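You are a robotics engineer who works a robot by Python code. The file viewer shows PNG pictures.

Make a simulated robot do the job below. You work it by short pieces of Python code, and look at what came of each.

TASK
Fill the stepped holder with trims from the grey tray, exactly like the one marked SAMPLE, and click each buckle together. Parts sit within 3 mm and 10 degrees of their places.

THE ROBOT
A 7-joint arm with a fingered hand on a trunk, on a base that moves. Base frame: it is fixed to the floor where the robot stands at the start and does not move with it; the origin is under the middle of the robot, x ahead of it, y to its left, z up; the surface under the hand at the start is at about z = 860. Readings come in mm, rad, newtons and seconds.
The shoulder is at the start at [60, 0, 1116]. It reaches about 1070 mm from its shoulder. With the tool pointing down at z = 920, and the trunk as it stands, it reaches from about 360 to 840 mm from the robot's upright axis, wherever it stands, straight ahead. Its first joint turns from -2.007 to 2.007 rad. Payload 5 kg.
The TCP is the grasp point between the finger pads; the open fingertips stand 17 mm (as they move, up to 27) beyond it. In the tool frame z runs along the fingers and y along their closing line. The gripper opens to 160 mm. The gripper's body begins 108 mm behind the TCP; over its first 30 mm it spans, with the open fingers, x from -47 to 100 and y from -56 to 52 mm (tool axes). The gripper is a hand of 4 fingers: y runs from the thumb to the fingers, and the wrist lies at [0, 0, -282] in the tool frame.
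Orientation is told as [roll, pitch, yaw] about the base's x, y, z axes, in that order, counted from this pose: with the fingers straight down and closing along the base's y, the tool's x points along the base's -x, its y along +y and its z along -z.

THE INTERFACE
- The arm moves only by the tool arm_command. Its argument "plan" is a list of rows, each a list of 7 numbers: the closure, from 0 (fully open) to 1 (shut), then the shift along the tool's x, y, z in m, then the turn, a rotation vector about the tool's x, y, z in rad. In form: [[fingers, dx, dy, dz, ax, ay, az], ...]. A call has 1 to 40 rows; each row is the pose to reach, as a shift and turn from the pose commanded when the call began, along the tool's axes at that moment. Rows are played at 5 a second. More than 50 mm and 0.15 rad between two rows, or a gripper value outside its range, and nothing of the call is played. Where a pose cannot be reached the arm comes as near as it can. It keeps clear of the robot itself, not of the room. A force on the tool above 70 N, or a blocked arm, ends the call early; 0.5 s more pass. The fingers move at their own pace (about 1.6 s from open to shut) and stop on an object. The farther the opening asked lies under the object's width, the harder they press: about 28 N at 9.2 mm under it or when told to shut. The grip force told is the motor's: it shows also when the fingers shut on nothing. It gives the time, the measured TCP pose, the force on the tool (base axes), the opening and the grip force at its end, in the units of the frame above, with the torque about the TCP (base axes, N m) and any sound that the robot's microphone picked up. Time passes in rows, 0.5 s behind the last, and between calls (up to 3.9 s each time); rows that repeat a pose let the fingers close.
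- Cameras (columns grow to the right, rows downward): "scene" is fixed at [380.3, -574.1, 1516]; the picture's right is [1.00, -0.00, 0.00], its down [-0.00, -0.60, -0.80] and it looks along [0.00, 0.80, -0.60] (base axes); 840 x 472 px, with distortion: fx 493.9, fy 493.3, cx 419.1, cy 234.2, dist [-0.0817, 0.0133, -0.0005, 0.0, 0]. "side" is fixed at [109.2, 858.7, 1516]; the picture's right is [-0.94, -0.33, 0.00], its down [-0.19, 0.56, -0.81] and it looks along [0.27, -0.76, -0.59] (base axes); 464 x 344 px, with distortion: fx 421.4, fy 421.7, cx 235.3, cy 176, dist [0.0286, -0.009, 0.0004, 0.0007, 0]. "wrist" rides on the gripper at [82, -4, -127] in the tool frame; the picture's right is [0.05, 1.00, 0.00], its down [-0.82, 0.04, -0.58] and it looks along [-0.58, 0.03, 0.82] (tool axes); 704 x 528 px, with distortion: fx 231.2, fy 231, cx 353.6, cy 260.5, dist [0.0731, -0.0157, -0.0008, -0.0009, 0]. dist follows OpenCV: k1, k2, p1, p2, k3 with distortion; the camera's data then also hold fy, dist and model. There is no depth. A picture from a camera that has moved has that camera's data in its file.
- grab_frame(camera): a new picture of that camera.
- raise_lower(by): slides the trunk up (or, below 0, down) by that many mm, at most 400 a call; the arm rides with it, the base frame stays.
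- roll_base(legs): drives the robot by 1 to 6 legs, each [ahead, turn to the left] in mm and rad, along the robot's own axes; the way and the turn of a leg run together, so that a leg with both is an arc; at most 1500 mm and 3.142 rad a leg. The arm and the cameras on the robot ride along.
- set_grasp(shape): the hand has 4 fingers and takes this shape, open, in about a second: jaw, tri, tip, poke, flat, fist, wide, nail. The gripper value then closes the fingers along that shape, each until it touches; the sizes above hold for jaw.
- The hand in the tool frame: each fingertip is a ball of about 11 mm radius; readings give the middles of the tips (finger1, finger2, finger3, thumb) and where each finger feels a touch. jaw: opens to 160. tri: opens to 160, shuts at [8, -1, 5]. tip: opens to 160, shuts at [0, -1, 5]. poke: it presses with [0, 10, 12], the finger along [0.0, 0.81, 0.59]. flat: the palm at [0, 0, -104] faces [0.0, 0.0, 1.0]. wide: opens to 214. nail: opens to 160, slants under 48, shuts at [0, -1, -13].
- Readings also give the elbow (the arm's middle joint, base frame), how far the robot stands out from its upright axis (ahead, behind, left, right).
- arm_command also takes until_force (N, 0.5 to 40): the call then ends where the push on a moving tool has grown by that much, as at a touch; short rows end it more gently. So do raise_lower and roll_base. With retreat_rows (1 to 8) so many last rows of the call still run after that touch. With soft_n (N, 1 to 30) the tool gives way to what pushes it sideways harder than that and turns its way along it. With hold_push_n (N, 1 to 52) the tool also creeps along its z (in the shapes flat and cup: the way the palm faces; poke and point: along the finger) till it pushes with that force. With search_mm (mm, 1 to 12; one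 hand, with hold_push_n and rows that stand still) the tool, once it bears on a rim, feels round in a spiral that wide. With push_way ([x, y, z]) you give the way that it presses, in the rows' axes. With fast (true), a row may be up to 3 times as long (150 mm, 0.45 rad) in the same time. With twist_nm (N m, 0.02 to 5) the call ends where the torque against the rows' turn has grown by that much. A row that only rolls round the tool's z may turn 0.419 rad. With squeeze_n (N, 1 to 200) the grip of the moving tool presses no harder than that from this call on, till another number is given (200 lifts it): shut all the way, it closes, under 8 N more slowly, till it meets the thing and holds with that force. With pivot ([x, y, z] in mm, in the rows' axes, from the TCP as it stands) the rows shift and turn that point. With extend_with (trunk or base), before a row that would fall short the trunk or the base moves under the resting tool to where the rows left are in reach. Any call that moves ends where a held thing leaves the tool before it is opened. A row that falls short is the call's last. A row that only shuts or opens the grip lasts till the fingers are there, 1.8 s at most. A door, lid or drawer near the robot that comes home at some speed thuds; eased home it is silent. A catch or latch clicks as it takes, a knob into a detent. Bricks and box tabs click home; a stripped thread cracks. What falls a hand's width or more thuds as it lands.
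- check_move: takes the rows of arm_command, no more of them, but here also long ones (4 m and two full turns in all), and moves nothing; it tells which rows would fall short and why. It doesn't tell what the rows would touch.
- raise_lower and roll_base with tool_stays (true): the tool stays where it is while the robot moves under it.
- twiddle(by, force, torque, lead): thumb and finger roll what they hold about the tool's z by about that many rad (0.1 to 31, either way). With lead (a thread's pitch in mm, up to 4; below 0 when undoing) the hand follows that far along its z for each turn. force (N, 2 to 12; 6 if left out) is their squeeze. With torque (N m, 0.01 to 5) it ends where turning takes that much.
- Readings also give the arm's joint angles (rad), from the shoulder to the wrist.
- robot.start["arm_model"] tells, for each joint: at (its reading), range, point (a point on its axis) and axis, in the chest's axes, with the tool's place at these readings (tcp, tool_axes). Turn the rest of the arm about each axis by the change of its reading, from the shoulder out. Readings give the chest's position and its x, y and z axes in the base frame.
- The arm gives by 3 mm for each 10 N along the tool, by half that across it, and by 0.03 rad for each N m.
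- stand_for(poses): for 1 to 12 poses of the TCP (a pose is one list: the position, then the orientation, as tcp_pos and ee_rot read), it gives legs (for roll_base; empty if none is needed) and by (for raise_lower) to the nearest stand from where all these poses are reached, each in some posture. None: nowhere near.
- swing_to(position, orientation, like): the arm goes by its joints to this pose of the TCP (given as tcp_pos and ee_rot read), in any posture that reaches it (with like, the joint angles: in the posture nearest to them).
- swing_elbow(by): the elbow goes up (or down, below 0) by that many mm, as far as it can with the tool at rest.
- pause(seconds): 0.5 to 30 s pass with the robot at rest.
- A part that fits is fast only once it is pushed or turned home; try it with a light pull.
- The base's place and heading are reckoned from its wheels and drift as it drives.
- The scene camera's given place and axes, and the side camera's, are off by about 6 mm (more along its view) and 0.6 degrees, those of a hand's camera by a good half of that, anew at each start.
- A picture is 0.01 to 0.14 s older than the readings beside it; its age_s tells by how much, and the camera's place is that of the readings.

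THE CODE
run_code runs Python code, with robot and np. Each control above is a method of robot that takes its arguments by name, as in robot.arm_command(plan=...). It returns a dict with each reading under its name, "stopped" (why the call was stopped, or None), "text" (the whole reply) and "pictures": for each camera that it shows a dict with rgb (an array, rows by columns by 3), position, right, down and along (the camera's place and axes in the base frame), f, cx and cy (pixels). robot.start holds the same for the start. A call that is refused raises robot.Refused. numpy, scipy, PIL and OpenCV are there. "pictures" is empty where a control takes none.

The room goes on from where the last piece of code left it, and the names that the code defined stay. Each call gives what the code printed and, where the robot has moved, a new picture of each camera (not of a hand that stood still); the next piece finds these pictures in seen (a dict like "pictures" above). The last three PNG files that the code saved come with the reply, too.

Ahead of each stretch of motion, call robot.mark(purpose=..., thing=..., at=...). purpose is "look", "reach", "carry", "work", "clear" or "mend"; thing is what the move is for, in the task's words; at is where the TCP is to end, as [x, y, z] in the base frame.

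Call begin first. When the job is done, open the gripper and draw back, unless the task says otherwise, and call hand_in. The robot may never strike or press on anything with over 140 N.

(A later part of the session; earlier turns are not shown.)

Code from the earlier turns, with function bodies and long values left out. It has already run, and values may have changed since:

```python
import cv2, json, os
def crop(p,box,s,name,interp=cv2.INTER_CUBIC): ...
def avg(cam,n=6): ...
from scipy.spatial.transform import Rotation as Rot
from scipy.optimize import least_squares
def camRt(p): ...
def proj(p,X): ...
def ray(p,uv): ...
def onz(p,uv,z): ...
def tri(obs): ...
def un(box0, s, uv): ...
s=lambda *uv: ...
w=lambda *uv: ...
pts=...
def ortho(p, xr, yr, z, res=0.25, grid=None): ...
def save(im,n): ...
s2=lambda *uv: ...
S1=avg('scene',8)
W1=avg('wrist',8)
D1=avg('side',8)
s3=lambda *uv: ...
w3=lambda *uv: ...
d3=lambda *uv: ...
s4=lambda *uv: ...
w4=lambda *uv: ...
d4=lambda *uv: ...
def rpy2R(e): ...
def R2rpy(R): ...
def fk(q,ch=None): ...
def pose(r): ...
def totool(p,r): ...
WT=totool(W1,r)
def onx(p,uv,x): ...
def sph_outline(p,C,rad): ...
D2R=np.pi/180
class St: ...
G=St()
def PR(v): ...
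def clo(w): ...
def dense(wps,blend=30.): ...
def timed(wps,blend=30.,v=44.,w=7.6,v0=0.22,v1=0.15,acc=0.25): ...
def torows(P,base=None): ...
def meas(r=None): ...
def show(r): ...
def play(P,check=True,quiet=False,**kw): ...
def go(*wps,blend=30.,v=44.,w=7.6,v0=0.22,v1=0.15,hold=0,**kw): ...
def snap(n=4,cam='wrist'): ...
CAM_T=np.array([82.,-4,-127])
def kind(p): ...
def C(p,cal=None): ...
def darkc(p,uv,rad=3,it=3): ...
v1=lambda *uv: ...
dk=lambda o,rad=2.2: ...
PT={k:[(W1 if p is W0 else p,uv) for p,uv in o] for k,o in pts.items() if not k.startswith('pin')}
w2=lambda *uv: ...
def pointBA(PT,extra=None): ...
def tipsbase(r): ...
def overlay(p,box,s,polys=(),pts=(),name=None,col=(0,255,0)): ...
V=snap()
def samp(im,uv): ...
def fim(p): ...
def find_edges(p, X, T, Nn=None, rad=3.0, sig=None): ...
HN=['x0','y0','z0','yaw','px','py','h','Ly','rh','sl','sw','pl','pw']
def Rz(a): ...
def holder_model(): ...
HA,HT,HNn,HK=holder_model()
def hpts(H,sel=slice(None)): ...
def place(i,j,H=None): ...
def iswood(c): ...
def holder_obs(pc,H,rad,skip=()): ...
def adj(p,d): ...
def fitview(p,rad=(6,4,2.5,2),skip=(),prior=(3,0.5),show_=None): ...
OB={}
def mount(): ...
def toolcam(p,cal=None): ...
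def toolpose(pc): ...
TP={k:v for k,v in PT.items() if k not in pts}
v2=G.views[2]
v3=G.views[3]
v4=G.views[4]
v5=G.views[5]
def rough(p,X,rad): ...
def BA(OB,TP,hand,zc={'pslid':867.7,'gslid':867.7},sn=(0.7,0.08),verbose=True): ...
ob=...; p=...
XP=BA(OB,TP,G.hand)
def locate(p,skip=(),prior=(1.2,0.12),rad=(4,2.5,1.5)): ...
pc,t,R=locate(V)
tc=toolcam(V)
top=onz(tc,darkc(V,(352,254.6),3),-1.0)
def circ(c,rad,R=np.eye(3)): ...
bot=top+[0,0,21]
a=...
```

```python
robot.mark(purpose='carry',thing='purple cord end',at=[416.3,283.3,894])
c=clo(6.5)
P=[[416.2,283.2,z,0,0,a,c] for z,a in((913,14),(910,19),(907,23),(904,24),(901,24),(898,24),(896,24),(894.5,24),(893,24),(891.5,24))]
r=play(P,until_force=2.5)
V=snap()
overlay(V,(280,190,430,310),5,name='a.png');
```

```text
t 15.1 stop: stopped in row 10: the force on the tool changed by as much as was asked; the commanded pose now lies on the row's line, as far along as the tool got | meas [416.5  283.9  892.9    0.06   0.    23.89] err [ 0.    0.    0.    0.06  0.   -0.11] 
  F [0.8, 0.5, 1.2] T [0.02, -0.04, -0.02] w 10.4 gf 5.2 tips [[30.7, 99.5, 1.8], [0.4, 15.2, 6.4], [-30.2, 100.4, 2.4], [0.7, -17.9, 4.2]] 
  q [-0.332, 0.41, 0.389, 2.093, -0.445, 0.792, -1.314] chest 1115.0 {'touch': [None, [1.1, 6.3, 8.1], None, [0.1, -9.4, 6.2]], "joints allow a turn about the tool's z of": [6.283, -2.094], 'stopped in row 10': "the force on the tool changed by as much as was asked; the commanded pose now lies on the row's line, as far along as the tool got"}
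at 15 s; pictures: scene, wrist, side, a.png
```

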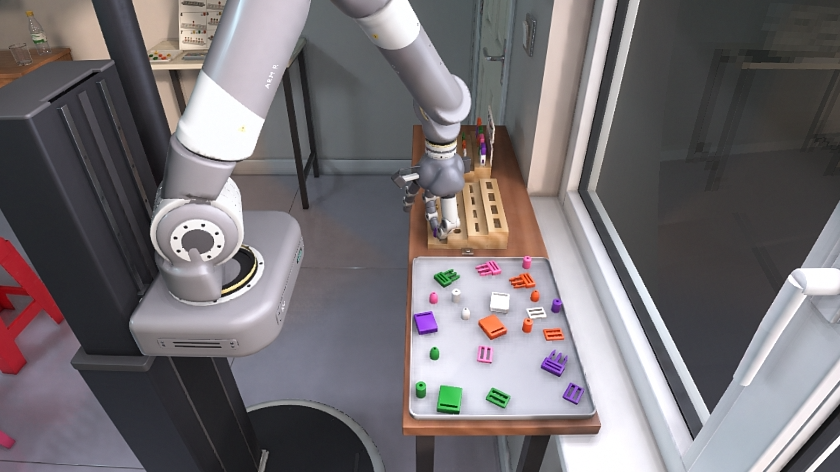

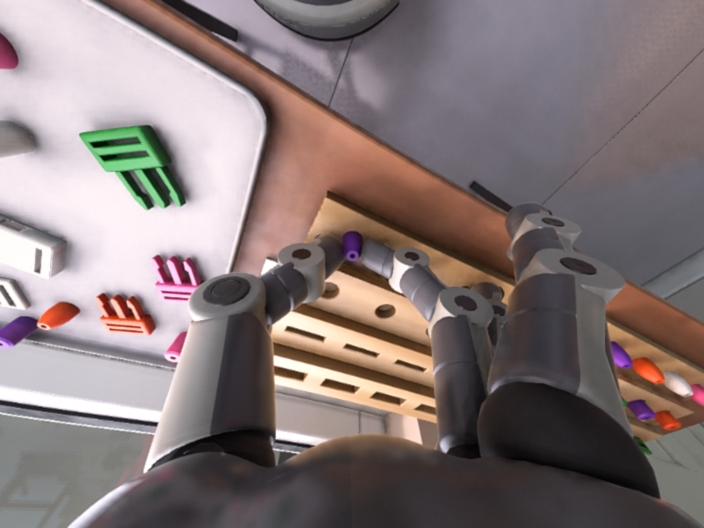

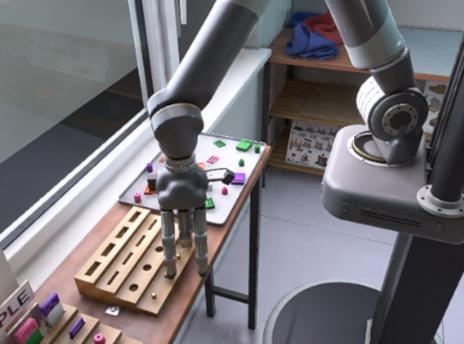

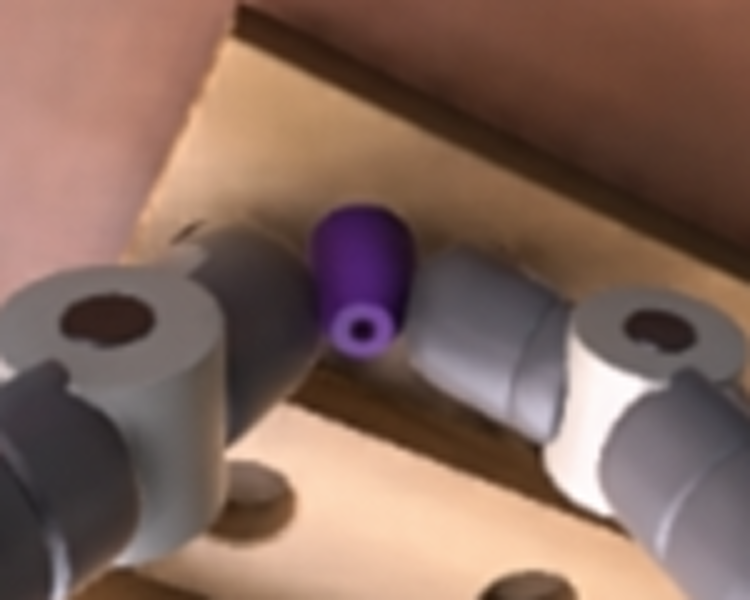

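```python
tc=toolcam(V)
for nm,L in {'open':[('th pip',(183,300),14),('th dip',(191,251),12.5),('f1 pip',(618,278),41.5),('f1 dip',(606,235),40.5),('f2 dip',(508,269),10.5),('f2 pip',(522,318),11.5)],
 'w30':[('th pip',(209,293),14),('th dip',(286,253),12.5),('f2 dip',(429,257),10.5),('f2 pip',(483,306),11.5),('f1 pip',(620,279),41.5),('f1 dip',(615,237),40.5)],
 'w10':[('th pip',(226,290),14),('th dip',(301,254),12.5),('f2 dip',(411,256),10.5),('f2 pip',(466,302),11.5),('f1 pip',(579,264),41.5),('f1 dip',(553,221),40.5)]}.items():
    print(nm,[(n,np.round(onx(tc,uv,x),1).tolist()) for n,uv,x in L])
save(ortho(C(v3),(465,545),(-150,-10),867.7,0.125,10),'a.png')
save(ortho(C(v3),(470,570),(-20,120),874.5,0.125,10),'b.png')
save(ortho(C(V),(395,565),(110,215),874.5,0.15,10),'c.png')
```

```text
open [('th pip', [14.0, -66.6, -58.0]), ('th dip', [12.5, -83.5, -22.4]), ('f1 pip', [41.5, 77.5, -68.1]), ('f1 dip', [40.5, 101.6, -37.5]), ('f2 dip', [10.5, 83.9, -22.6]), ('f2 pip', [11.5, 69.3, -58.4])]
w30 [('th pip', [14.0, -59.2, -53.8]), ('th dip', [12.5, -36.9, -20.0]), ('f2 dip', [10.5, 43.4, -14.3]), ('f2 pip', [11.5, 56.2, -52.6]), ('f1 pip', [41.5, 77.7, -68.5]), ('f1 dip', [40.5, 103.9, -39.0])]
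w10 [('th pip', [14.0, -53.6, -51.8]), ('th dip', [12.5, -28.8, -20.3]), ('f2 dip', [10.5, 33.0, -14.1]), ('f2 pip', [11.5, 49.6, -50.7]), ('f1 pip', [41.5, 71.4, -61.4]), ('f1 dip', [40.5, 88.9, -25.5])]
at 15 s; pictures: a.png, b.png, c.png
```

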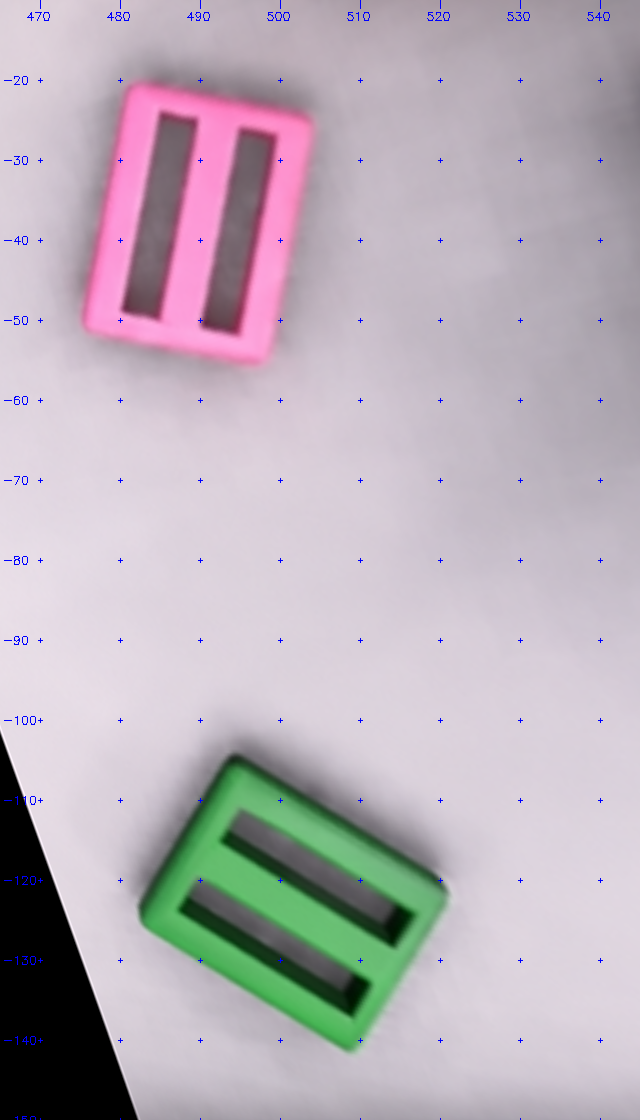

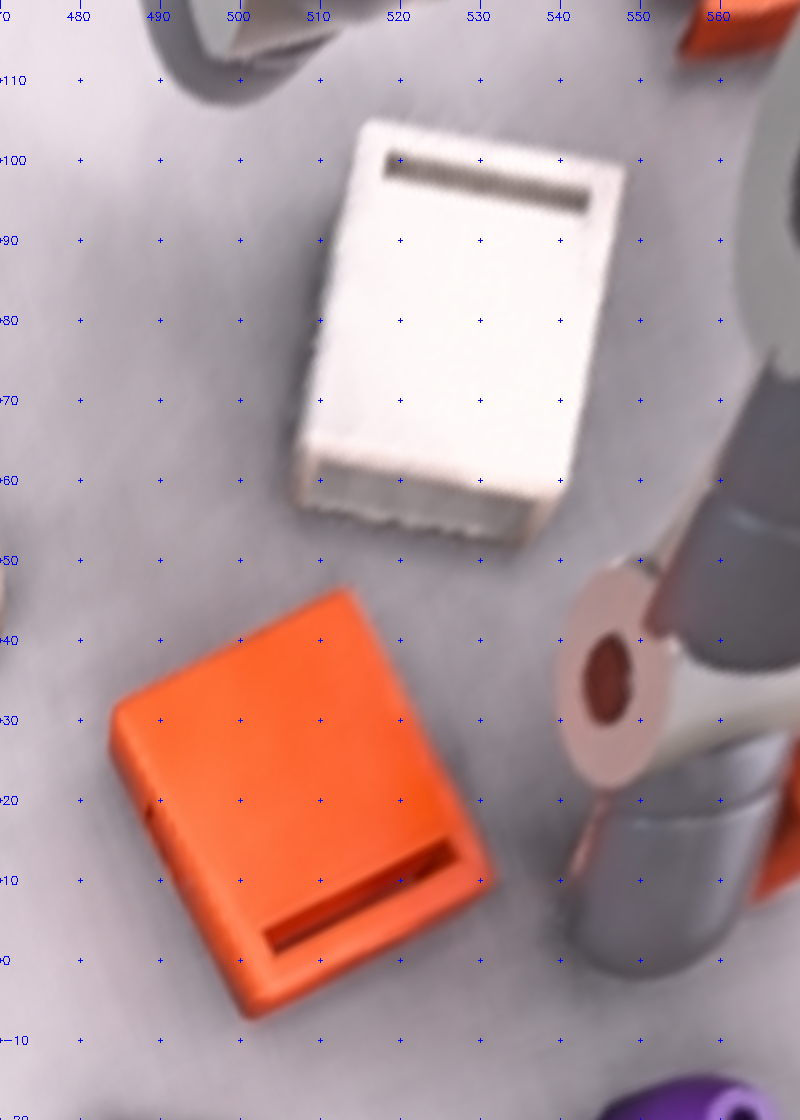

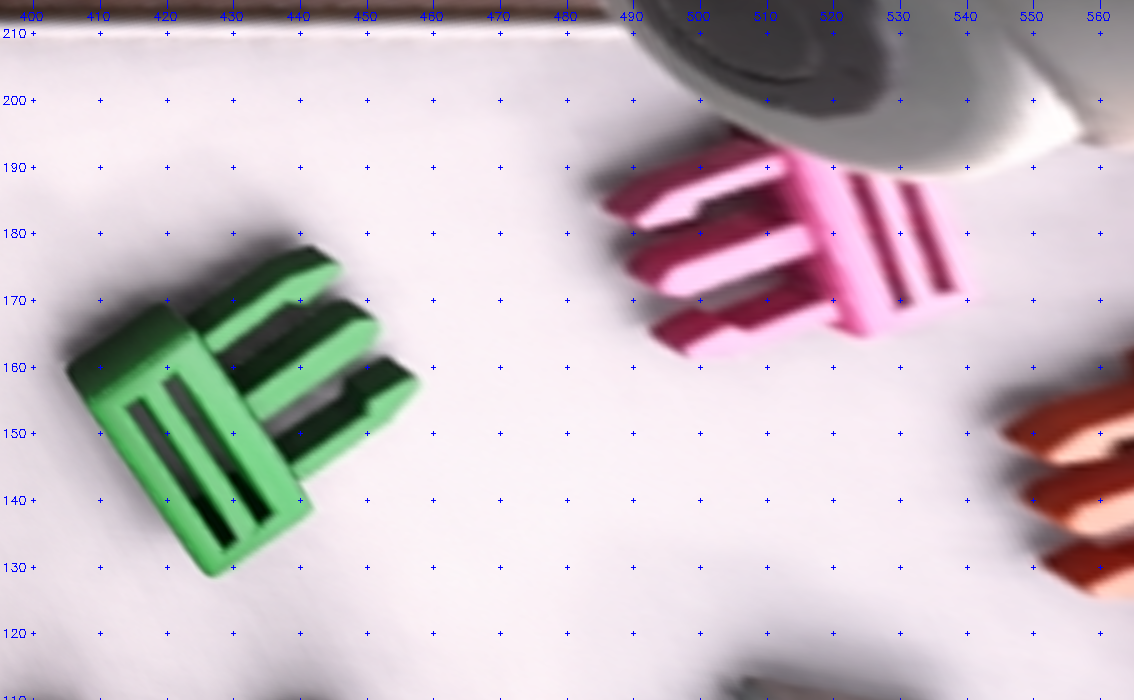

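```python
def boxedges(c,hs,r,step=2.5):
    X=[];T=[];N1=[];N2=[]
    for ax in range(3):
        a,b=[k for k in range(3) if k!=ax];L=hs[ax]-r-0.6;n=max(2,int(2*L/step))
        for sa in(-1,1):
            for sb in(-1,1):
                for s_ in np.linspace(-L,L,n):
                    p=np.array(c,float);p[ax]+=s_;p[a]+=sa*(hs[a]-r);p[b]+=sb*(hs[b]-r)
                    X.append(p);T.append(np.eye(3)[ax]);N1.append(np.eye(3)[a]*sa);N2.append(np.eye(3)[b]*sb)
    return [np.array(v) for v in(X,T,N1,N2)]+[np.full(len(X),r)]
def slotrim(uc,hu,hv,w):
    X=[];T=[];N=[]
    for sg in(-1,1):
        for s_ in np.linspace(-hv+1.5,hv-1.5,9): X.append((uc+sg*hu,s_,w));T.append((0,1,0));N.append((-sg,0,0))
        X.append((uc,sg*hv,w));T.append((1,0,0));N.append((0,-sg,0))
    return [np.array(v,float) for v in(X,T,N)]
MOD={'slid':dict(boxes=[((0,0,0),(11.7,15.7,2.25),0.9)],slots=[(-4.9,2.4,12.65,2.25),(4.9,2.4,12.65,2.25)],h=2.25),
     'sock':dict(boxes=[((0,0,0),(20.7,16.5,5.6),1.2)],slots=[(15.8,1.65,12.8,5.6)],h=5.6),
     'plug':dict(boxes=[((0,0,0),(9.5,16.5,5.6),1.2),((19.5,0,0),(10,2.4,3.6),0.3),((17,12.2,0),(7.5,1.2,3.6),0.3),((17,-12.2,0),(7.5,1.2,3.6),0.3)],slots=[(-4.6,1.4,12.8,5.6),(2,1.4,12.8,5.6)],h=5.6)}
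def build():
    for m in MOD.values():
        E=[boxedges(*b) for b in m['boxes']];m['E']=[np.concatenate([e[k] for e in E]) for k in range(5)]
        S=[slotrim(*s_) for s_ in m['slots']];m['S']=[np.concatenate([e[k] for e in S]) for k in range(3)]
build()
def hits_box(o,X,c,hs):
    d=X-o;d[np.abs(d)<1e-9]=1e-9;t1=(np.array(c)-hs-o)/d;t2=(np.array(c)+hs-o)/d
    return np.minimum(t1,t2).max(1)<np.maximum(t1,t2).min(1)
def contour(m,o):
    X,T,N1,N2,rr=m['E'];v=o-X;v/=np.linalg.norm(v,axis=1)[:,None]
    sil=((v*N1).sum(1)*(v*N2).sum(1))<0
    n=np.cross(T,v);n/=np.linalg.norm(n,axis=1)[:,None]+1e-9;n*=np.sign((n*(N1+N2)).sum(1))[:,None]
    Xs=X+n*rr[:,None];ok=sil.copy()
    for c,hs,_ in m['boxes']: ok&=~hits_box(o,Xs+n*1.0,c,np.array(hs))
    Sx,St_,Sn=m['S'];Sx=Sx*[1,1,np.sign(o[2])]
    if abs(o[2])/np.linalg.norm(o)<0.35: Sx=Sx[:0];St_=St_[:0];Sn=Sn[:0]
    return np.vstack([Xs[ok],Sx]),np.vstack([T[ok],St_]),np.vstack([n[ok],Sn]),np.r_[np.zeros(ok.sum()),np.ones(len(Sx))]
def iscol(c,col):
    hsv=cv2.cvtColor(np.clip(c,0,255).astype(np.uint8).reshape(-1,1,3),cv2.COLOR_RGB2HSV)[:,0].astype(int);h,s_,v=hsv.T
    if col=='w': return (s_<60)&(v>120)
    if col=='g': return (h>45)&(h<85)&(s_>70)
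    if col=='v': return (h>125)&(h<152)&(s_>75)
    if col=='p': return (h>152)&(h<178)&(s_>55)&(v>90)
    if col=='o': return ((h<14)|(h>177))&(s_>115)
def part_obs(pc,name,t,R,rad):
    m=MOD[name[1:]];o=R.T@(pc['position']-t);X,T,N,K=contour(m,o)
    uv,n,st,ci,co=find_edges(pc,X@R.T+t,T@R.T,N@R.T,rad)
    col=name[0];ok=(st>10)&iscol(ci,col)
    if col=='w': ok&=(ci.sum(1)>co.sum(1)+15)
    else: ok&=np.where(K==0,~iscol(co,col),ci.sum(1)>co.sum(1)+10)
    return X[ok],uv[ok],n[ok]
def flatpose(name,v): return np.array([v[0],v[1],G.floor+MOD[name[1:]]['h']]),Rz(v[2])
def fitflat(name,v0,cams,rads=(4,3,2,1.5),dz=False):
    v=np.r_[v0[:3],0.]
    def ps(v):
        t,R=flatpose(name,v);return t+[0,0,v[3]],R
    for rd in rads:
        ob=[(pc,)+part_obs(pc,name,*ps(v),rd) for pc in cams]
        def f(x):
            t,R=ps(x);return np.concatenate([((proj(pc,X@R.T+t)-uv)*n).sum(1)/0.35 for pc,X,uv,n in ob if len(X)]+[(x[:3]-v0[:3])/[5,5,10],[x[3]/(2 if dz else 0.01)]])
        s_=least_squares(f,v,loss='cauchy',f_scale=1.5);v=s_.x
    return v,ob,float(np.median(np.abs(s_.fun))*0.35)
def CC(p):
    fim(p);return adj(C(p),p['d']) if 'd' in p else C(p)
def drawpart(pc,name,t,R):
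    m=MOD[name[1:]];X,T,N,K=contour(m,R.T@(pc['position']-t));X=X@R.T+t;T=T@R.T
    return list(np.stack([proj(pc,X-T*0.9),proj(pc,X+T*0.9)],1))
G.P={'wsock':[528,81,80],'osock':[508,19,-63],'vsock':[390,29,103],'gsock':[427,-128,-100],'gplug':[425,146,33],'pplug':[528,181,197],'oplug':[592,143,193],'vplug':[597,-68,58],
 'pslid':[487.7,-37.5,-10],'gslid':[498.7,-122.2,-120],'vslid':[617,-117,145],'oslid':[611.5,4.5,93],'wslid':[591,55,98]}
cams=[CC(W1),CC(S1)];L=[];L2=[]
for k in G.P:
    v,ob,e=fitflat(k,np.array(G.P[k],float),cams,rads=(2.5,2,1.5),dz=True);G.P[k]=v[:3];print(k,v,[len(o[1]) for o in ob],round(e,2))
    L+=drawpart(cams[0],k,*flatpose(k,v));L2+=drawpart(CC(v3),k,*flatpose(k,v))
overlay(W1,(195,10,485,235),4.5,L,name='a.png');overlay(v3,(120,20,680,360),2.4,L2,name='b.png');
```

```text
wsock [527.74  81.03  79.87   2.01] [78, 65] 0.33
osock [506.67  19.87 -63.45   2.8 ] [44, 70] 0.18
vsock [390.4   29.13 103.09   1.48] [63, 57] 0.29
gsock [ 425.65 -128.01  -99.91    2.01] [72, 77] 0.36
gplug [424.31 145.99  34.61  -0.34] [108, 66] 0.21
pplug [525.94 181.45 200.24  -0.1 ] [65, 54] 0.14
oplug [588.47 143.53 197.05  -0.44] [57, 55] 0.33
vplug [595.69 -66.01  55.14   0.54] [80, 94] 0.2
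pslid [488.64 -38.63 -11.07   2.73] [61, 72] 0.19
gslid [ 500.31 -122.92 -121.68    2.23] [77, 81] 0.22
vslid [ 618.18 -116.13  145.01    2.37] [69, 78] 0.31
oslid [611.72   5.92  94.88   1.85] [24, 74] 0.2
wslid [591.53  57.03  98.99   2.66] [82, 76] 0.16
at 15 s; pictures: a.png, b.png
```

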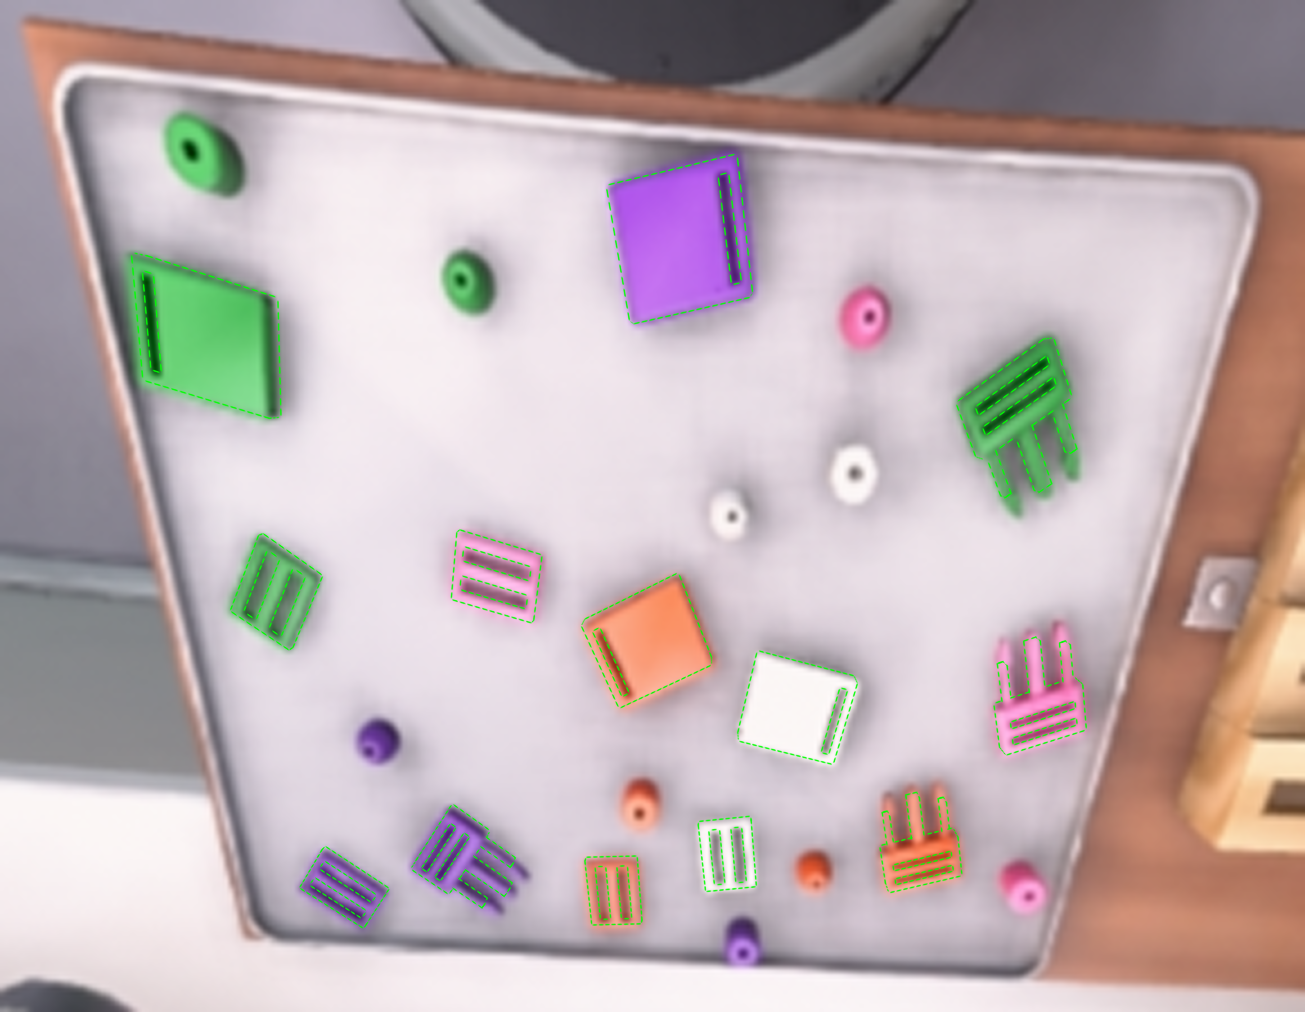

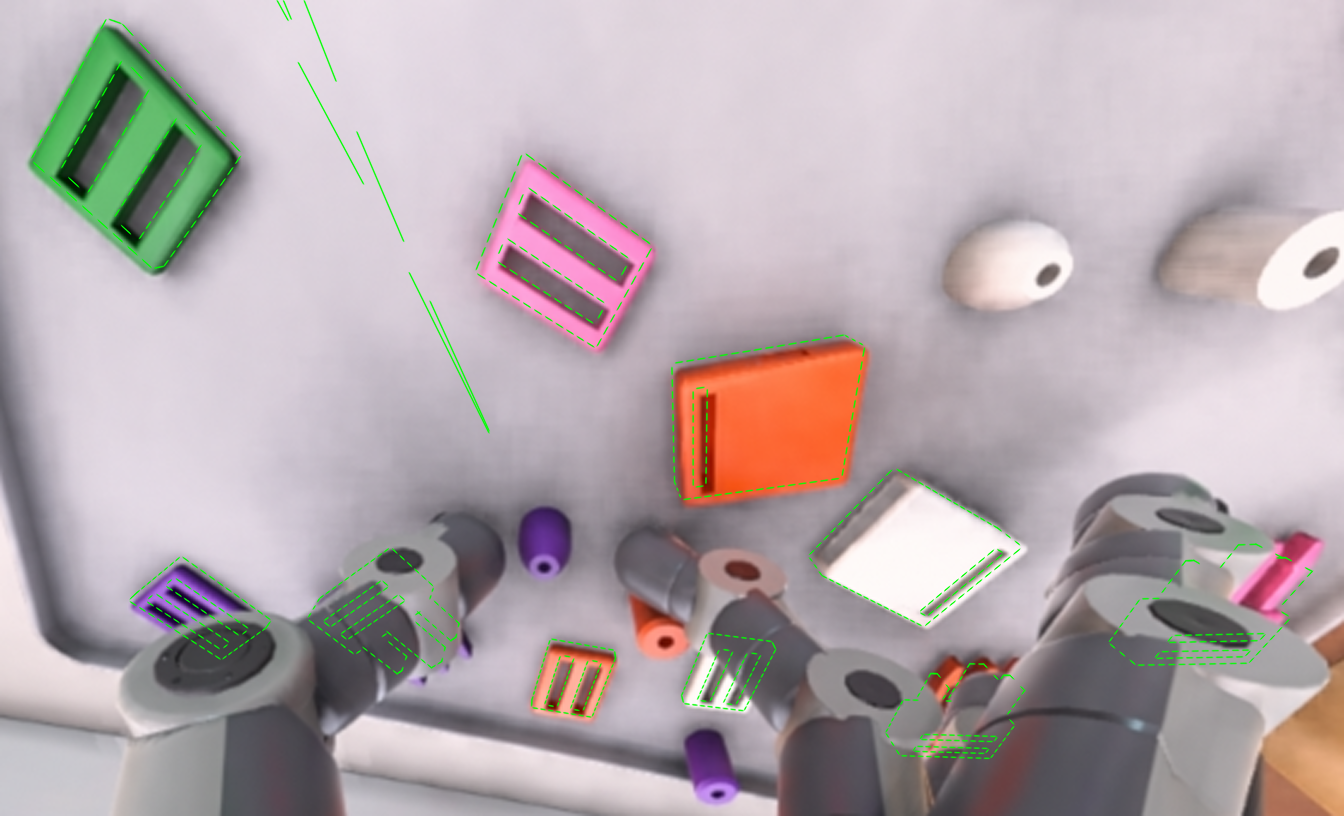

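```python
G.floor=864.2
RD={'obell':[(S1,s2(678,206)[1]),w2(727,783)],'vcyl':[(S1,s2(788,255)[1]),w2(661,847),(v3,un((120,20),2.4,(717,794)))],'pcyl':[(S1,s2(639,41)[1]),w2(914,797)]}
G.Rr={}
for k,o in RD.items():
    X,e=tri([(CC(p),darkc(p,uv,1.6)) for p,uv in o]);print(k,X,e);G.Rr[k]=X[:2]
for k in('wcyl','wbell','ocyl','gcyl','gbell','pbell'): G.Rr[k]=XP[k][:2]
# tray rim
for p,uv in[(W1,(207.5,27)),(W1,(473,52))]: print(onz(CC(p),uv,873))
G.placed={'vbell':(0,0)}
def sdbox(P,c,hs,yaw=0):
    q=np.abs((P-c)@Rz(yaw))-hs;return np.linalg.norm(np.maximum(q,0),axis=1)+np.minimum(q.max(1),0)
def sdcyl(P,c,rad,z0,z1):
    q=np.stack([np.hypot(P[:,0]-c[0],P[:,1]-c[1])-rad,np.abs(P[:,2]-(z0+z1)/2)-(z1-z0)/2],1);return np.linalg.norm(np.maximum(q,0),axis=1)+np.minimum(q.max(1),0)
G.tray=[367,645,-158,211,873.5]
def scene_sd(P,skip=()):
    o={};A=np.array;f=G.floor
    o['table']=sdbox(P,A([502,330,845]),A([147,500,15]));x0,x1,y0,y1,zt=G.tray
    o['floor']=sdbox(P,A([(x0+x1)/2,(y0+y1)/2,f-2]),A([(x1-x0)/2,(y1-y0)/2,2]))
    o['rim']=np.min([sdbox(P,A([x,(y0+y1)/2,zt-7]),A([2,(y1-y0)/2,7])) for x in(x0+1,x1-1)]+[sdbox(P,A([(x0+x1)/2,y,zt-7]),A([(x1-x0)/2,2,7])) for y in(y0+1,y1-1)],0)
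    o['window']=np.minimum(785-P[:,0],sdbox(P,A([800,0,850]),A([62,2000,58])));o['mullion']=sdbox(P,A([780,-290,1400]),A([55,90,600]));o['handle']=sdbox(P,A([700,-308,1220]),A([35,20,85]))
    o['wall']=sdbox(P,A([850,1000,1200]),A([200,495,900]))
    for i in range(4):
        c=place(i,1.5);o['step%d'%i]=sdbox(P,A([c[0],c[1],c[2]-30]),A([21,108,30]),G.H[3])
        o['Sstep%d'%i]=sdbox(P,A([c[0]-4,630,c[2]-30]),A([22,110,30]))
        o['Spart%d'%i]=sdbox(P,A([c[0]-4,630,c[2]]),A([(8,8,3,6)[i],96,(22,14,14,50)[i]]))
    o['sign']=sdbox(P,A([565,630,930]),A([6,100,70]))
    for j in range(4): o['pin%d'%j]=sdcyl(P,place(0,j),4,874,885)
    for k,v in G.P.items():
        t,R=flatpose(k,v);hs={'slid':(11.7,15.7,2.5),'sock':(20.7,16.5,5.7),'plug':(9.5,16.5,5.7)}[k[1:]]
        o[k]=sdbox(P,t,A(hs),v[2])
        if k[1:]=='plug': o[k]=np.minimum(o[k],sdbox(P,t+R@[20,0,0],A([12,14,3.6]),v[2]))
    for k,v in G.Rr.items(): o[k]=sdcyl(P,v,7.6,f,f+(24.5 if 'cyl' in k else 20.5))
    for k,(i,j) in G.placed.items():
        c=place(i,j)
        if i<2: o['H'+k]=sdcyl(P,c,7.6,c[2],c[2]+(20.5,14)[i])
        else: o['H'+k]=sdbox(P,c,A({'slid':(2.5,15.7,14),'sock':(5.7,16.5,30),'plug':(5.7,16.5,49)}[k[1:]]),G.H[3])
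    return {k:v for k,v in o.items() if k not in skip}
def chain(js,rs,nm):
    P=[];Rd=[]
    for a,b,ra,rb in zip(js[:-1],js[1:],rs[:-1],rs[1:]):
        for s_ in np.linspace(0,1,6)[:-1]: P.append(np.array(a)*(1-s_)+np.array(b)*s_);Rd.append(ra*(1-s_)+rb*s_)
    return P,Rd,[nm]*len(P)
def handmodel(w,creep=0.,shape='tip'):
    k=w-10;parts=[]
    if shape=='tip':
        parts+=[chain([(0,w/2+9.5,6.3),(0,33+k*.52,-14),(0,49.6+k*.33,-51),(0,35,-100)],[9.5,12,14,15],'finger'),
            chain([(0,-w/2-13,4),(0,-28.8-k*.4,-20),(0,-53.6-k*.28,-52),(0,-40,-100)],[11,14,17,17],'thumb'),
            ([np.array((x,-w/2-16.4,18.2)) for x in(-5,0,5)],[1]*3,['tnail']*3)]
    else: parts+=G.nailmodel(w)
    for sx,nm in((30,'idle+'),(-30,'idle-')):
        a=np.array([(sx,124,-15),(sx,103,-38.5),(sx,77.6,-68),(sx,35,-100)]);b=np.array([(sx,100,2),(sx,89,-25.5),(sx,71.4,-61.4),(sx,35,-100)])
        parts.append(chain(list(a+(b-a)*creep),[10.5,12.5,14,15],nm))
    B=[(x,y,z) for x in(-25,0,25) for y in(-30,0,30) for z in(-128,-150)];parts.append(([np.array(b) for b in B],[27]*len(B),['palm']*len(B)))
    B=[(86,y,z) for y in(-16,-4,8) for z in(-124,-138)]+[(60,-4,-135),(-55,0,-130)];parts.append(([np.array(b) for b in B],[16]*len(B),['cam']*len(B)))
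    B=[(0,0,z) for z in(-180,-210,-245,-282)];parts.append(([np.array(b) for b in B],[42,45,52,62],['wrist']*4))
    return np.array(sum([p[0] for p in parts],[]),float),np.array(sum([p[1] for p in parts],[]),float),sum([p[2] for p in parts],[])
def clear(v,w,creep=0.,skip=(),shape='tip',n=3,ign=()):
    t,R=PR(v);P,rd,nm=handmodel(w,creep,shape);o=scene_sd(P@R.T+t,skip);out=[];nm=np.array(nm)
    for k,d in o.items():
        d=d-rd
        for a,b in ign:
            if b==k: d=np.where(nm==a,1e3,d)
        i=int(np.argmin(d));out.append((round(float(d[i]),1),str(nm[i]),k))
    return sorted(out)[:n]
FL=[(a,'floor') for a in('finger','thumb','tnail')]+[(a,'table') for a in('finger','thumb','tnail')]
for k in('obell','wbell','pbell'):
    print(k)
    for yaw in range(-90,106,15):
        v=[*G.Rr[k],G.floor+19.8,0,0,yaw];print('  ',yaw,clear(v,26,0.4,skip=[k],ign=FL,n=2))
for j in(1,2,3):
    print('pin',j)
    for yaw in(0,15,25,35):
        v=[*place(0,j)[:2],874+19.8,0,0,yaw];print('  ',yaw,clear(v,23,1,skip=['pin%d'%j],ign=[(a,'step0') for a in('finger','thumb','tnail')],n=2),clear(v,23,0,skip=['pin%d'%j],ign=[(a,'step0') for a in('finger','thumb','tnail')],n=1))
```

```text
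obell [595.05  96.12 884.81] [array([ 0.2, -0.1]), array([ 0. , -0.2])]
vcyl [628.34  66.26 888.33] [array([0. , 0.1]), array([ 0.1, -0.1]), array([-0.1,  0.4])]
pcyl [595.11 189.19 888.06] [array([ 0.1, -0. ]), array([ 0. , -0.1])]
[ 368.71 -155.69  873.  ]
[370.52 207.23 873.  ]
obell
   -90 [(10.0, 'finger', 'rim'), (10.2, 'thumb', 'wsock')]
   -75 [(10.8, 'finger', 'rim'), (12.2, 'thumb', 'wsock')]
   -60 [(9.3, 'thumb', 'wslid'), (13.1, 'finger', 'rim')]
   -45 [(4.0, 'tnail', 'wslid'), (10.1, 'idle+', 'rim')]
   -30 [(-0.6, 'tnail', 'wslid'), (4.5, 'finger', 'oplug')]
   -15 [(-2.8, 'tnail', 'wslid'), (0.5, 'finger', 'oplug')]
   0 [(-2.8, 'tnail', 'wslid'), (-1.6, 'finger', 'oplug')]
   15 [(-2.8, 'tnail', 'wslid'), (-2.3, 'finger', 'oplug')]
   30 [(-1.2, 'thumb', 'vcyl'), (-1.2, 'tnail', 'wslid')]
   45 [(-4.7, 'thumb', 'vcyl'), (3.1, 'finger', 'oplug')]
   60 [(-3.2, 'thumb', 'vcyl'), (6.3, 'finger', 'oplug')]
   75 [(2.6, 'thumb', 'vcyl'), (10.3, 'idle-', 'pplug')]
   90 [(8.2, 'idle+', 'wbell'), (9.0, 'finger', 'wsock')]
   105 [(6.3, 'idle+', 'osock'), (10.9, 'finger', 'wsock')]
wbell
   -90 [(-6.7, 'idle-', 'ocyl'), (5.9, 'finger', 'osock')]
   -75 [(9.2, 'finger', 'wsock'), (12.0, 'idle+', 'oplug')]
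   -60 [(7.7, 'idle-', 'obell'), (11.4, 'finger', 'wsock')]
   -45 [(9.2, 'idle+', 'pplug'), (11.3, 'idle-', 'oplug')]
   -30 [(8.9, 'idle+', 'pplug'), (12.0, 'idle-', 'oplug')]
   -15 [(6.7, 'finger', 'wcyl'), (9.0, 'idle-', 'pplug')]
   0 [(-2.1, 'finger', 'wcyl'), (7.7, 'idle+', 'gplug')]
   15 [(-7.5, 'finger', 'wcyl'), (5.0, 'thumb', 'osock')]
   30 [(-5.9, 'finger', 'wcyl'), (-1.3, 'thumb', 'osock')]
   45 [(-5.8, 'thumb', 'osock'), (1.2, 'finger', 'wcyl')]
   60 [(-4.5, 'thumb', 'osock'), (9.7, 'idle-', 'rim')]
   75 [(-0.8, 'thumb', 'osock'), (9.4, 'idle-', 'rim')]
   90 [(4.5, 'thumb', 'osock'), (12.9, 'thumb', 'wsock')]
   105 [(9.4, 'idle+', 'rim'), (10.6, 'thumb', 'wsock')]
pbell
   -90 [(-9.8, 'finger', 'wcyl'), (0.5, 'thumb', 'rim')]
   -75 [(-6.5, 'finger', 'wcyl'), (1.3, 'thumb', 'rim')]
   -60 [(1.8, 'finger', 'wcyl'), (3.5, 'thumb', 'rim')]
   -45 [(7.3, 'thumb', 'rim'), (7.5, 'finger', 'gplug')]
   -30 [(4.8, 'finger', 'gplug'), (6.8, 'thumb', 'vsock')]
   -15 [(3.0, 'thumb', 'vsock'), (7.1, 'finger', 'gplug')]
   0 [(2.4, 'thumb', 'vsock'), (8.4, 'idle+', 'rim')]
   15 [(6.2, 'thumb', 'vsock'), (8.2, 'idle-', 'rim')]
   30 [(8.4, 'idle-', 'rim'), (12.3, 'thumb', 'vsock')]
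   45 [(8.4, 'finger', 'rim'), (10.1, 'thumb', 'wcyl')]
   60 [(2.4, 'thumb', 'wcyl'), (5.1, 'finger', 'rim')]
   75 [(-4.4, 'thumb', 'wcyl'), (3.1, 'finger', 'rim')]
   90 [(-7.8, 'thumb', 'wcyl'), (2.4, 'finger', 'rim')]
   105 [(-5.1, 'thumb', 'wcyl'), (3.1, 'finger', 'rim')]
pin 1
   0 [(-3.6, 'idle-', 'step1'), (4.5, 'thumb', 'Hvbell')] [(4.5, 'thumb', 'Hvbell')]
   15 [(-3.7, 'idle-', 'pin3'), (4.6, 'thumb', 'step1')] [(4.6, 'thumb', 'step1')]
   25 [(0.8, 'thumb', 'step1'), (2.5, 'idle-', 'pin3')] [(0.8, 'thumb', 'step1')]
   35 [(-2.4, 'thumb', 'step1'), (11.0, 'idle-', 'step0')] [(-2.4, 'thumb', 'step1')]
pin 2
   0 [(8.8, 'idle-', 'step1'), (10.5, 'finger', 'pin3')] [(10.5, 'finger', 'pin3')]
   15 [(4.6, 'thumb', 'step1'), (12.6, 'finger', 'pin3')] [(4.6, 'thumb', 'step1')]
   25 [(0.8, 'thumb', 'step1'), (14.6, 'tnail', 'table')] [(0.8, 'thumb', 'step1')]
   35 [(-2.4, 'thumb', 'step1'), (14.6, 'tnail', 'table')] [(-2.4, 'thumb', 'step1')]
pin 3
   0 [(-10.8, 'idle-', 'Spart1'), (-3.6, 'idle-', 'Sstep1')] [(-0.6, 'idle-', 'Spart1')]
   15 [(-11.4, 'idle-', 'Spart0'), (4.2, 'idle-', 'Sstep1')] [(2.5, 'idle-', 'Spart0')]
   25 [(-8.3, 'idle-', 'Spart0'), (0.8, 'thumb', 'step1')] [(0.8, 'thumb', 'step1')]
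   35 [(-2.4, 'thumb', 'step1'), (8.2, 'idle-', 'Spart0')] [(-2.4, 'thumb', 'step1')]
at 15 s; pictures: none, as the robot has not moved
```

```python
def sync():  # after a force stop: best guess of the commanded place
    G.cmd[:3]=meas()[:3]
def pathclear(wps,w,creep=0,skip=(),blend=30.,shape='tip',ign=(),start=None):
    P=dense([G.cmd if start is None else start]+list(wps),blend);P=P[np.linspace(0,len(P)-1,70).astype(int)]
    res=[(clear(v,w,creep,skip,shape,1,ign)[0],np.round(v[:6]).tolist()) for v in P]
    return min(res)
def roundpose(xy,zs,yaw,pitch=0.,roll=0.,c=0):
    R=rpy2R(np.array([roll,pitch,yaw])*D2R);o=R@[0.3,-1.5,7.5]
    low=min((R@[x,-30,19.2])[2] for x in(-4,4))
    return np.array([xy[0]-o[0],xy[1]-o[1],zs-low+0.7,roll,pitch,yaw,c])
def up(v,dz,c=None):
    v=np.array(v,float);v[2]+=dz
    if c is not None:v[6]=c
    return v
def seeround(name,V,show_=True):
    h=24.2 if 'cyl' in name else 20.3
    pc=C(V);t,R=toolpose(pc);off=V['cmd'][:3]-t;zt=G.floor+h-0.5*off[2]
    uv=proj(pc,[*(G.Rr[name]-off[:2]),zt]);uv=darkc(V,uv,4.5);uv=darkc(V,uv,3);X=onz(pc,uv,zt)
    new=X[:2]+off[:2];print(name,'seen',X,'off',off,'->',new,'moved',new-G.Rr[name]);G.Rr[name]=new
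    rb=7.5
    if show_: overlay(V,(uv[0]-70,uv[1]-50,uv[0]+70,uv[1]+50),4,[proj(pc,circ([X[0],X[1],zt-h],rb))],[uv],name='a.png')
G.cmd[:3]=[416.2,283.2,893.0]
robot.mark(purpose='clear',thing='purple cord end',at=[416,283,925])
r=play([up(G.cmd,0.5,clo(22))]*2+[up(G.cmd,1.5,clo(22))],quiet=True)
g=roundpose(G.Rr['wbell'],G.floor,-30,c=clo(27))
wps=[up(G.cmd,55,clo(24)),up(g,65),up(g,28)]
print(pathclear(wps,25,0,skip=['pin0'],blend=35))
robot.mark(purpose='reach',thing='white cord end',at=g[:3].tolist())
r=go(*wps,blend=35)
V=snap();seeround('wbell',V)
```

```text
((1.5, 'tnail', 'step0'), [416.0, 283.0, 894.0, 0.0, 0.0, 24.0])
t 19.6 stop: None | meas [464.    51.1  910.1    0.11   0.17 -29.91] err [ 1.16 -0.17 -2.    0.11  0.17  0.09] 
  F [0.2, 0.1, -0.4] T [0.06, 0.0, 0.04] w 25.1 gf 0.1 tips [[30.6, 125.6, -14.8], [-0.2, 23.9, 7.1], [-30.1, 124.9, -14.6], [0.0, -26.0, 3.5]] 
  q [0.003, 0.258, 0.138, 2.231, -0.251, 0.764, -1.075] chest 1115.0 {"joints allow a turn about the tool's z of": [6.109, -2.618]}
wbell seen [460.69  49.35 883.53] off [0.91 0.11 1.94] -> [461.6   49.46] moved [-0.23 -0.66]
at 20 s; pictures: scene, wrist, side, a.png
```

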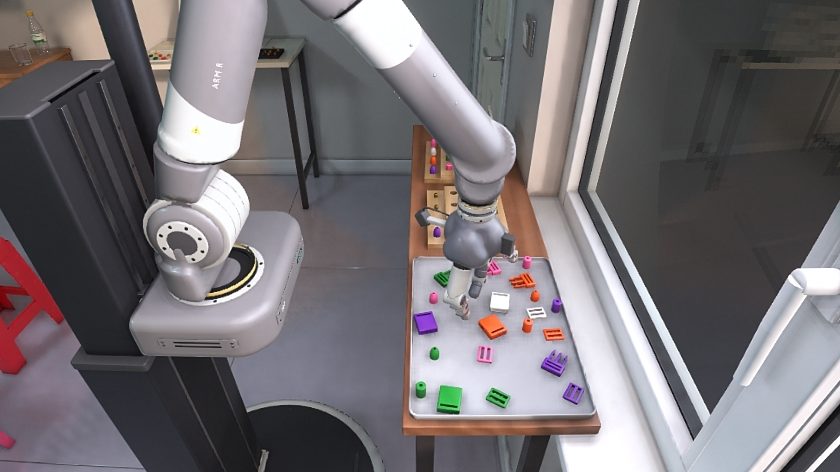

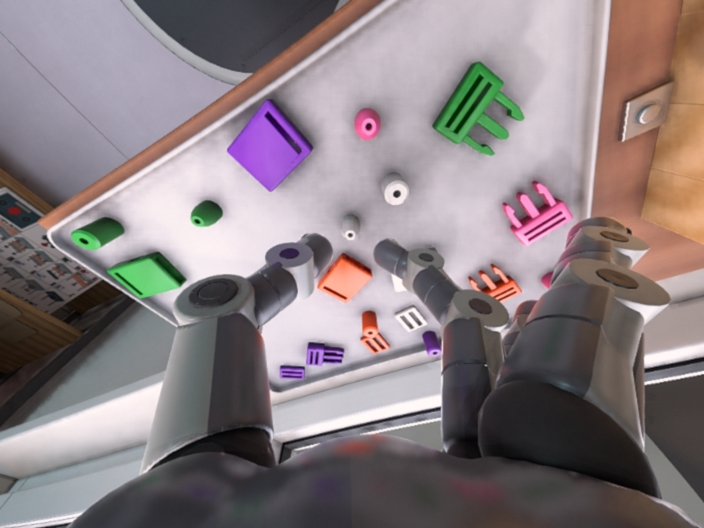

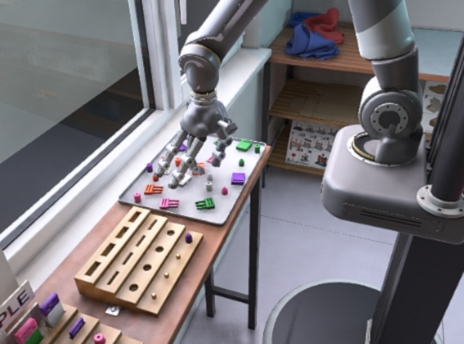

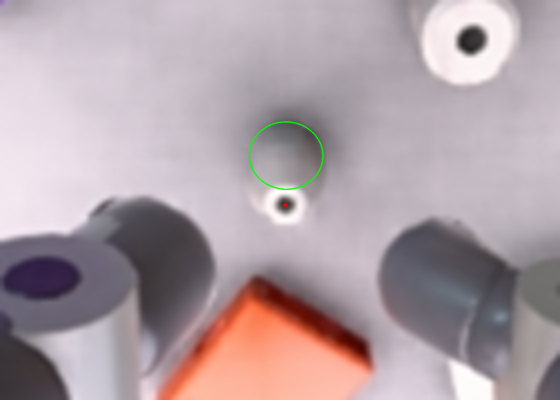

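```python
def resync(V,gain=0.6):
    t,R=toolpose(CC(V));e=0.5*(t+np.array(V['r']['tcp_pos']))-G.cmd[:3];G.cmd[:3]+=gain*e;return gain*e
def gripround(name,yaw,pitch=0.,w=27,sq=5,lift=0.):
    g=up(roundpose(G.Rr[name],G.floor,yaw,pitch,c=clo(w)),lift)
    P=timed([G.cmd,g],v=16);P=np.vstack([P,up(g,0,1)])
    r=play(P,squeeze_n=sq);G.gz=0.5*(G.cmd[2]+r['tcp_pos'][2])-G.floor
    tch=r.get('touch') or [None]*4
    ok=tch[1] is not None and tch[3] is not None and 8<r['width']<17
    return ok
def seeheld(name,V,i,j,show_=True):
    r=V['r'];tch=r['touch'];mid=(np.array(tch[1])+np.array(tch[3]))/2
    pc,t,R=locate(V,skip=[(a,b) for a,b in G.placed.values()]);h=24.2 if 'cyl' in name else 20.3
    zt=t[2]-G.gz+h;c0=t+R@[0.3,mid[1],7.5]
    uv=proj(pc,[c0[0],c0[1],zt]);uv=darkc(V,uv,4);uv=darkc(V,uv,3);top=onz(pc,uv,zt);cm=t+R@mid
    tgt=place(i,j);print('top',top,'touch mid',cm,'target',tgt)
    b=top-[0,0,h]
    if show_: overlay(V,(uv[0]-45,uv[1]-50,uv[0]+45,uv[1]+20),9,[proj(pc,circ(b,7.5)),proj(pc,circ(tgt,4.4 if i==0 else 8.3))],[uv],name='a.png')
    return tgt[:2]-top[:2],t
e=resync(V,0.8);G.Rr['wbell']=G.Rr['wbell']+e[:2]
robot.mark(purpose='reach',thing='white cord end',at=[*G.Rr['wbell'],884])
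if gripround('wbell',-30):
    del G.Rr['wbell']
    p=roundpose(place(0,2),874,10,c=1);wps=[up(G.cmd,55),up(p,50),up(p,21)]
    print(pathclear(wps,11,1,blend=35,ign=FL))
    robot.mark(purpose='carry',thing='white cord end',at=p[:3].tolist())
    r=go(*wps,blend=35);V=snap();dxy,t=seeheld('wbell',V,0,2);print(dxy)
```

```text
t 21.9 stop: None | meas [463.5   51.7  884.6    0.17   0.06 -29.91] err [0.79 1.2  0.5  0.17 0.06 0.09] 
  F [-0.3, -0.5, 0.3] T [0.0, -0.03, 0.01] w 9.2 gf 4.7 tips [[29.8, 120.2, -11.3], [0.0, 14.0, 6.4], [-30.2, 119.7, -10.7], [0.3, -18.2, 3.9]] 
  q [-0.003, 0.314, 0.133, 2.243, -0.244, 0.682, -1.037] chest 1115.0 {'touch': [None, [1.6, 6.2, 7.5], None, [1.8, -7.4, 7.2]], "joints allow a turn about the tool's z of": [5.934, -2.618]}
((6.8, 'idle+', 'pplug'), [463.0, 50.0, 884.0, 0.0, 0.0, -30.0])
t 25.0 stop: None | meas [417.3  389.   915.1    0.11   0.23   9.8 ] err [ 0.42  0.31  0.2   0.11  0.23 -0.2 ] 
  F [-1.2, -0.1, 0.5] T [-0.01, -0.02, 0.03] w 8.3 gf 4.9 tips [[30.1, 99.7, 1.8], [0.1, 14.8, 7.0], [-30.1, 100.0, 2.2], [0.3, -18.2, 3.9]] 
  q [-0.501, 0.524, 0.405, 1.84, -0.522, 0.974, -0.965] chest 1115.0 {'touch': [None, [2.0, 5.7, 8.3], None, [2.0, -8.0, 6.2]], "joints allow a turn about the tool's z of": [5.934, -2.269]}
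view fit [-0.37 -0.2   0.57  0.09 -0.03 -0.04] n 258 sd 0.27 tool [417.15 389.91 915.93] [0.23 0.14 9.85] minus cmd [0.27 1.22 1.03]
top [415.5  389.41 916.08] touch mid [415.35 388.46 908.68] target [416.85 387.16 873.84]
[ 1.35 -2.25]
at 25 s; pictures: scene, wrist, side, a.png
```

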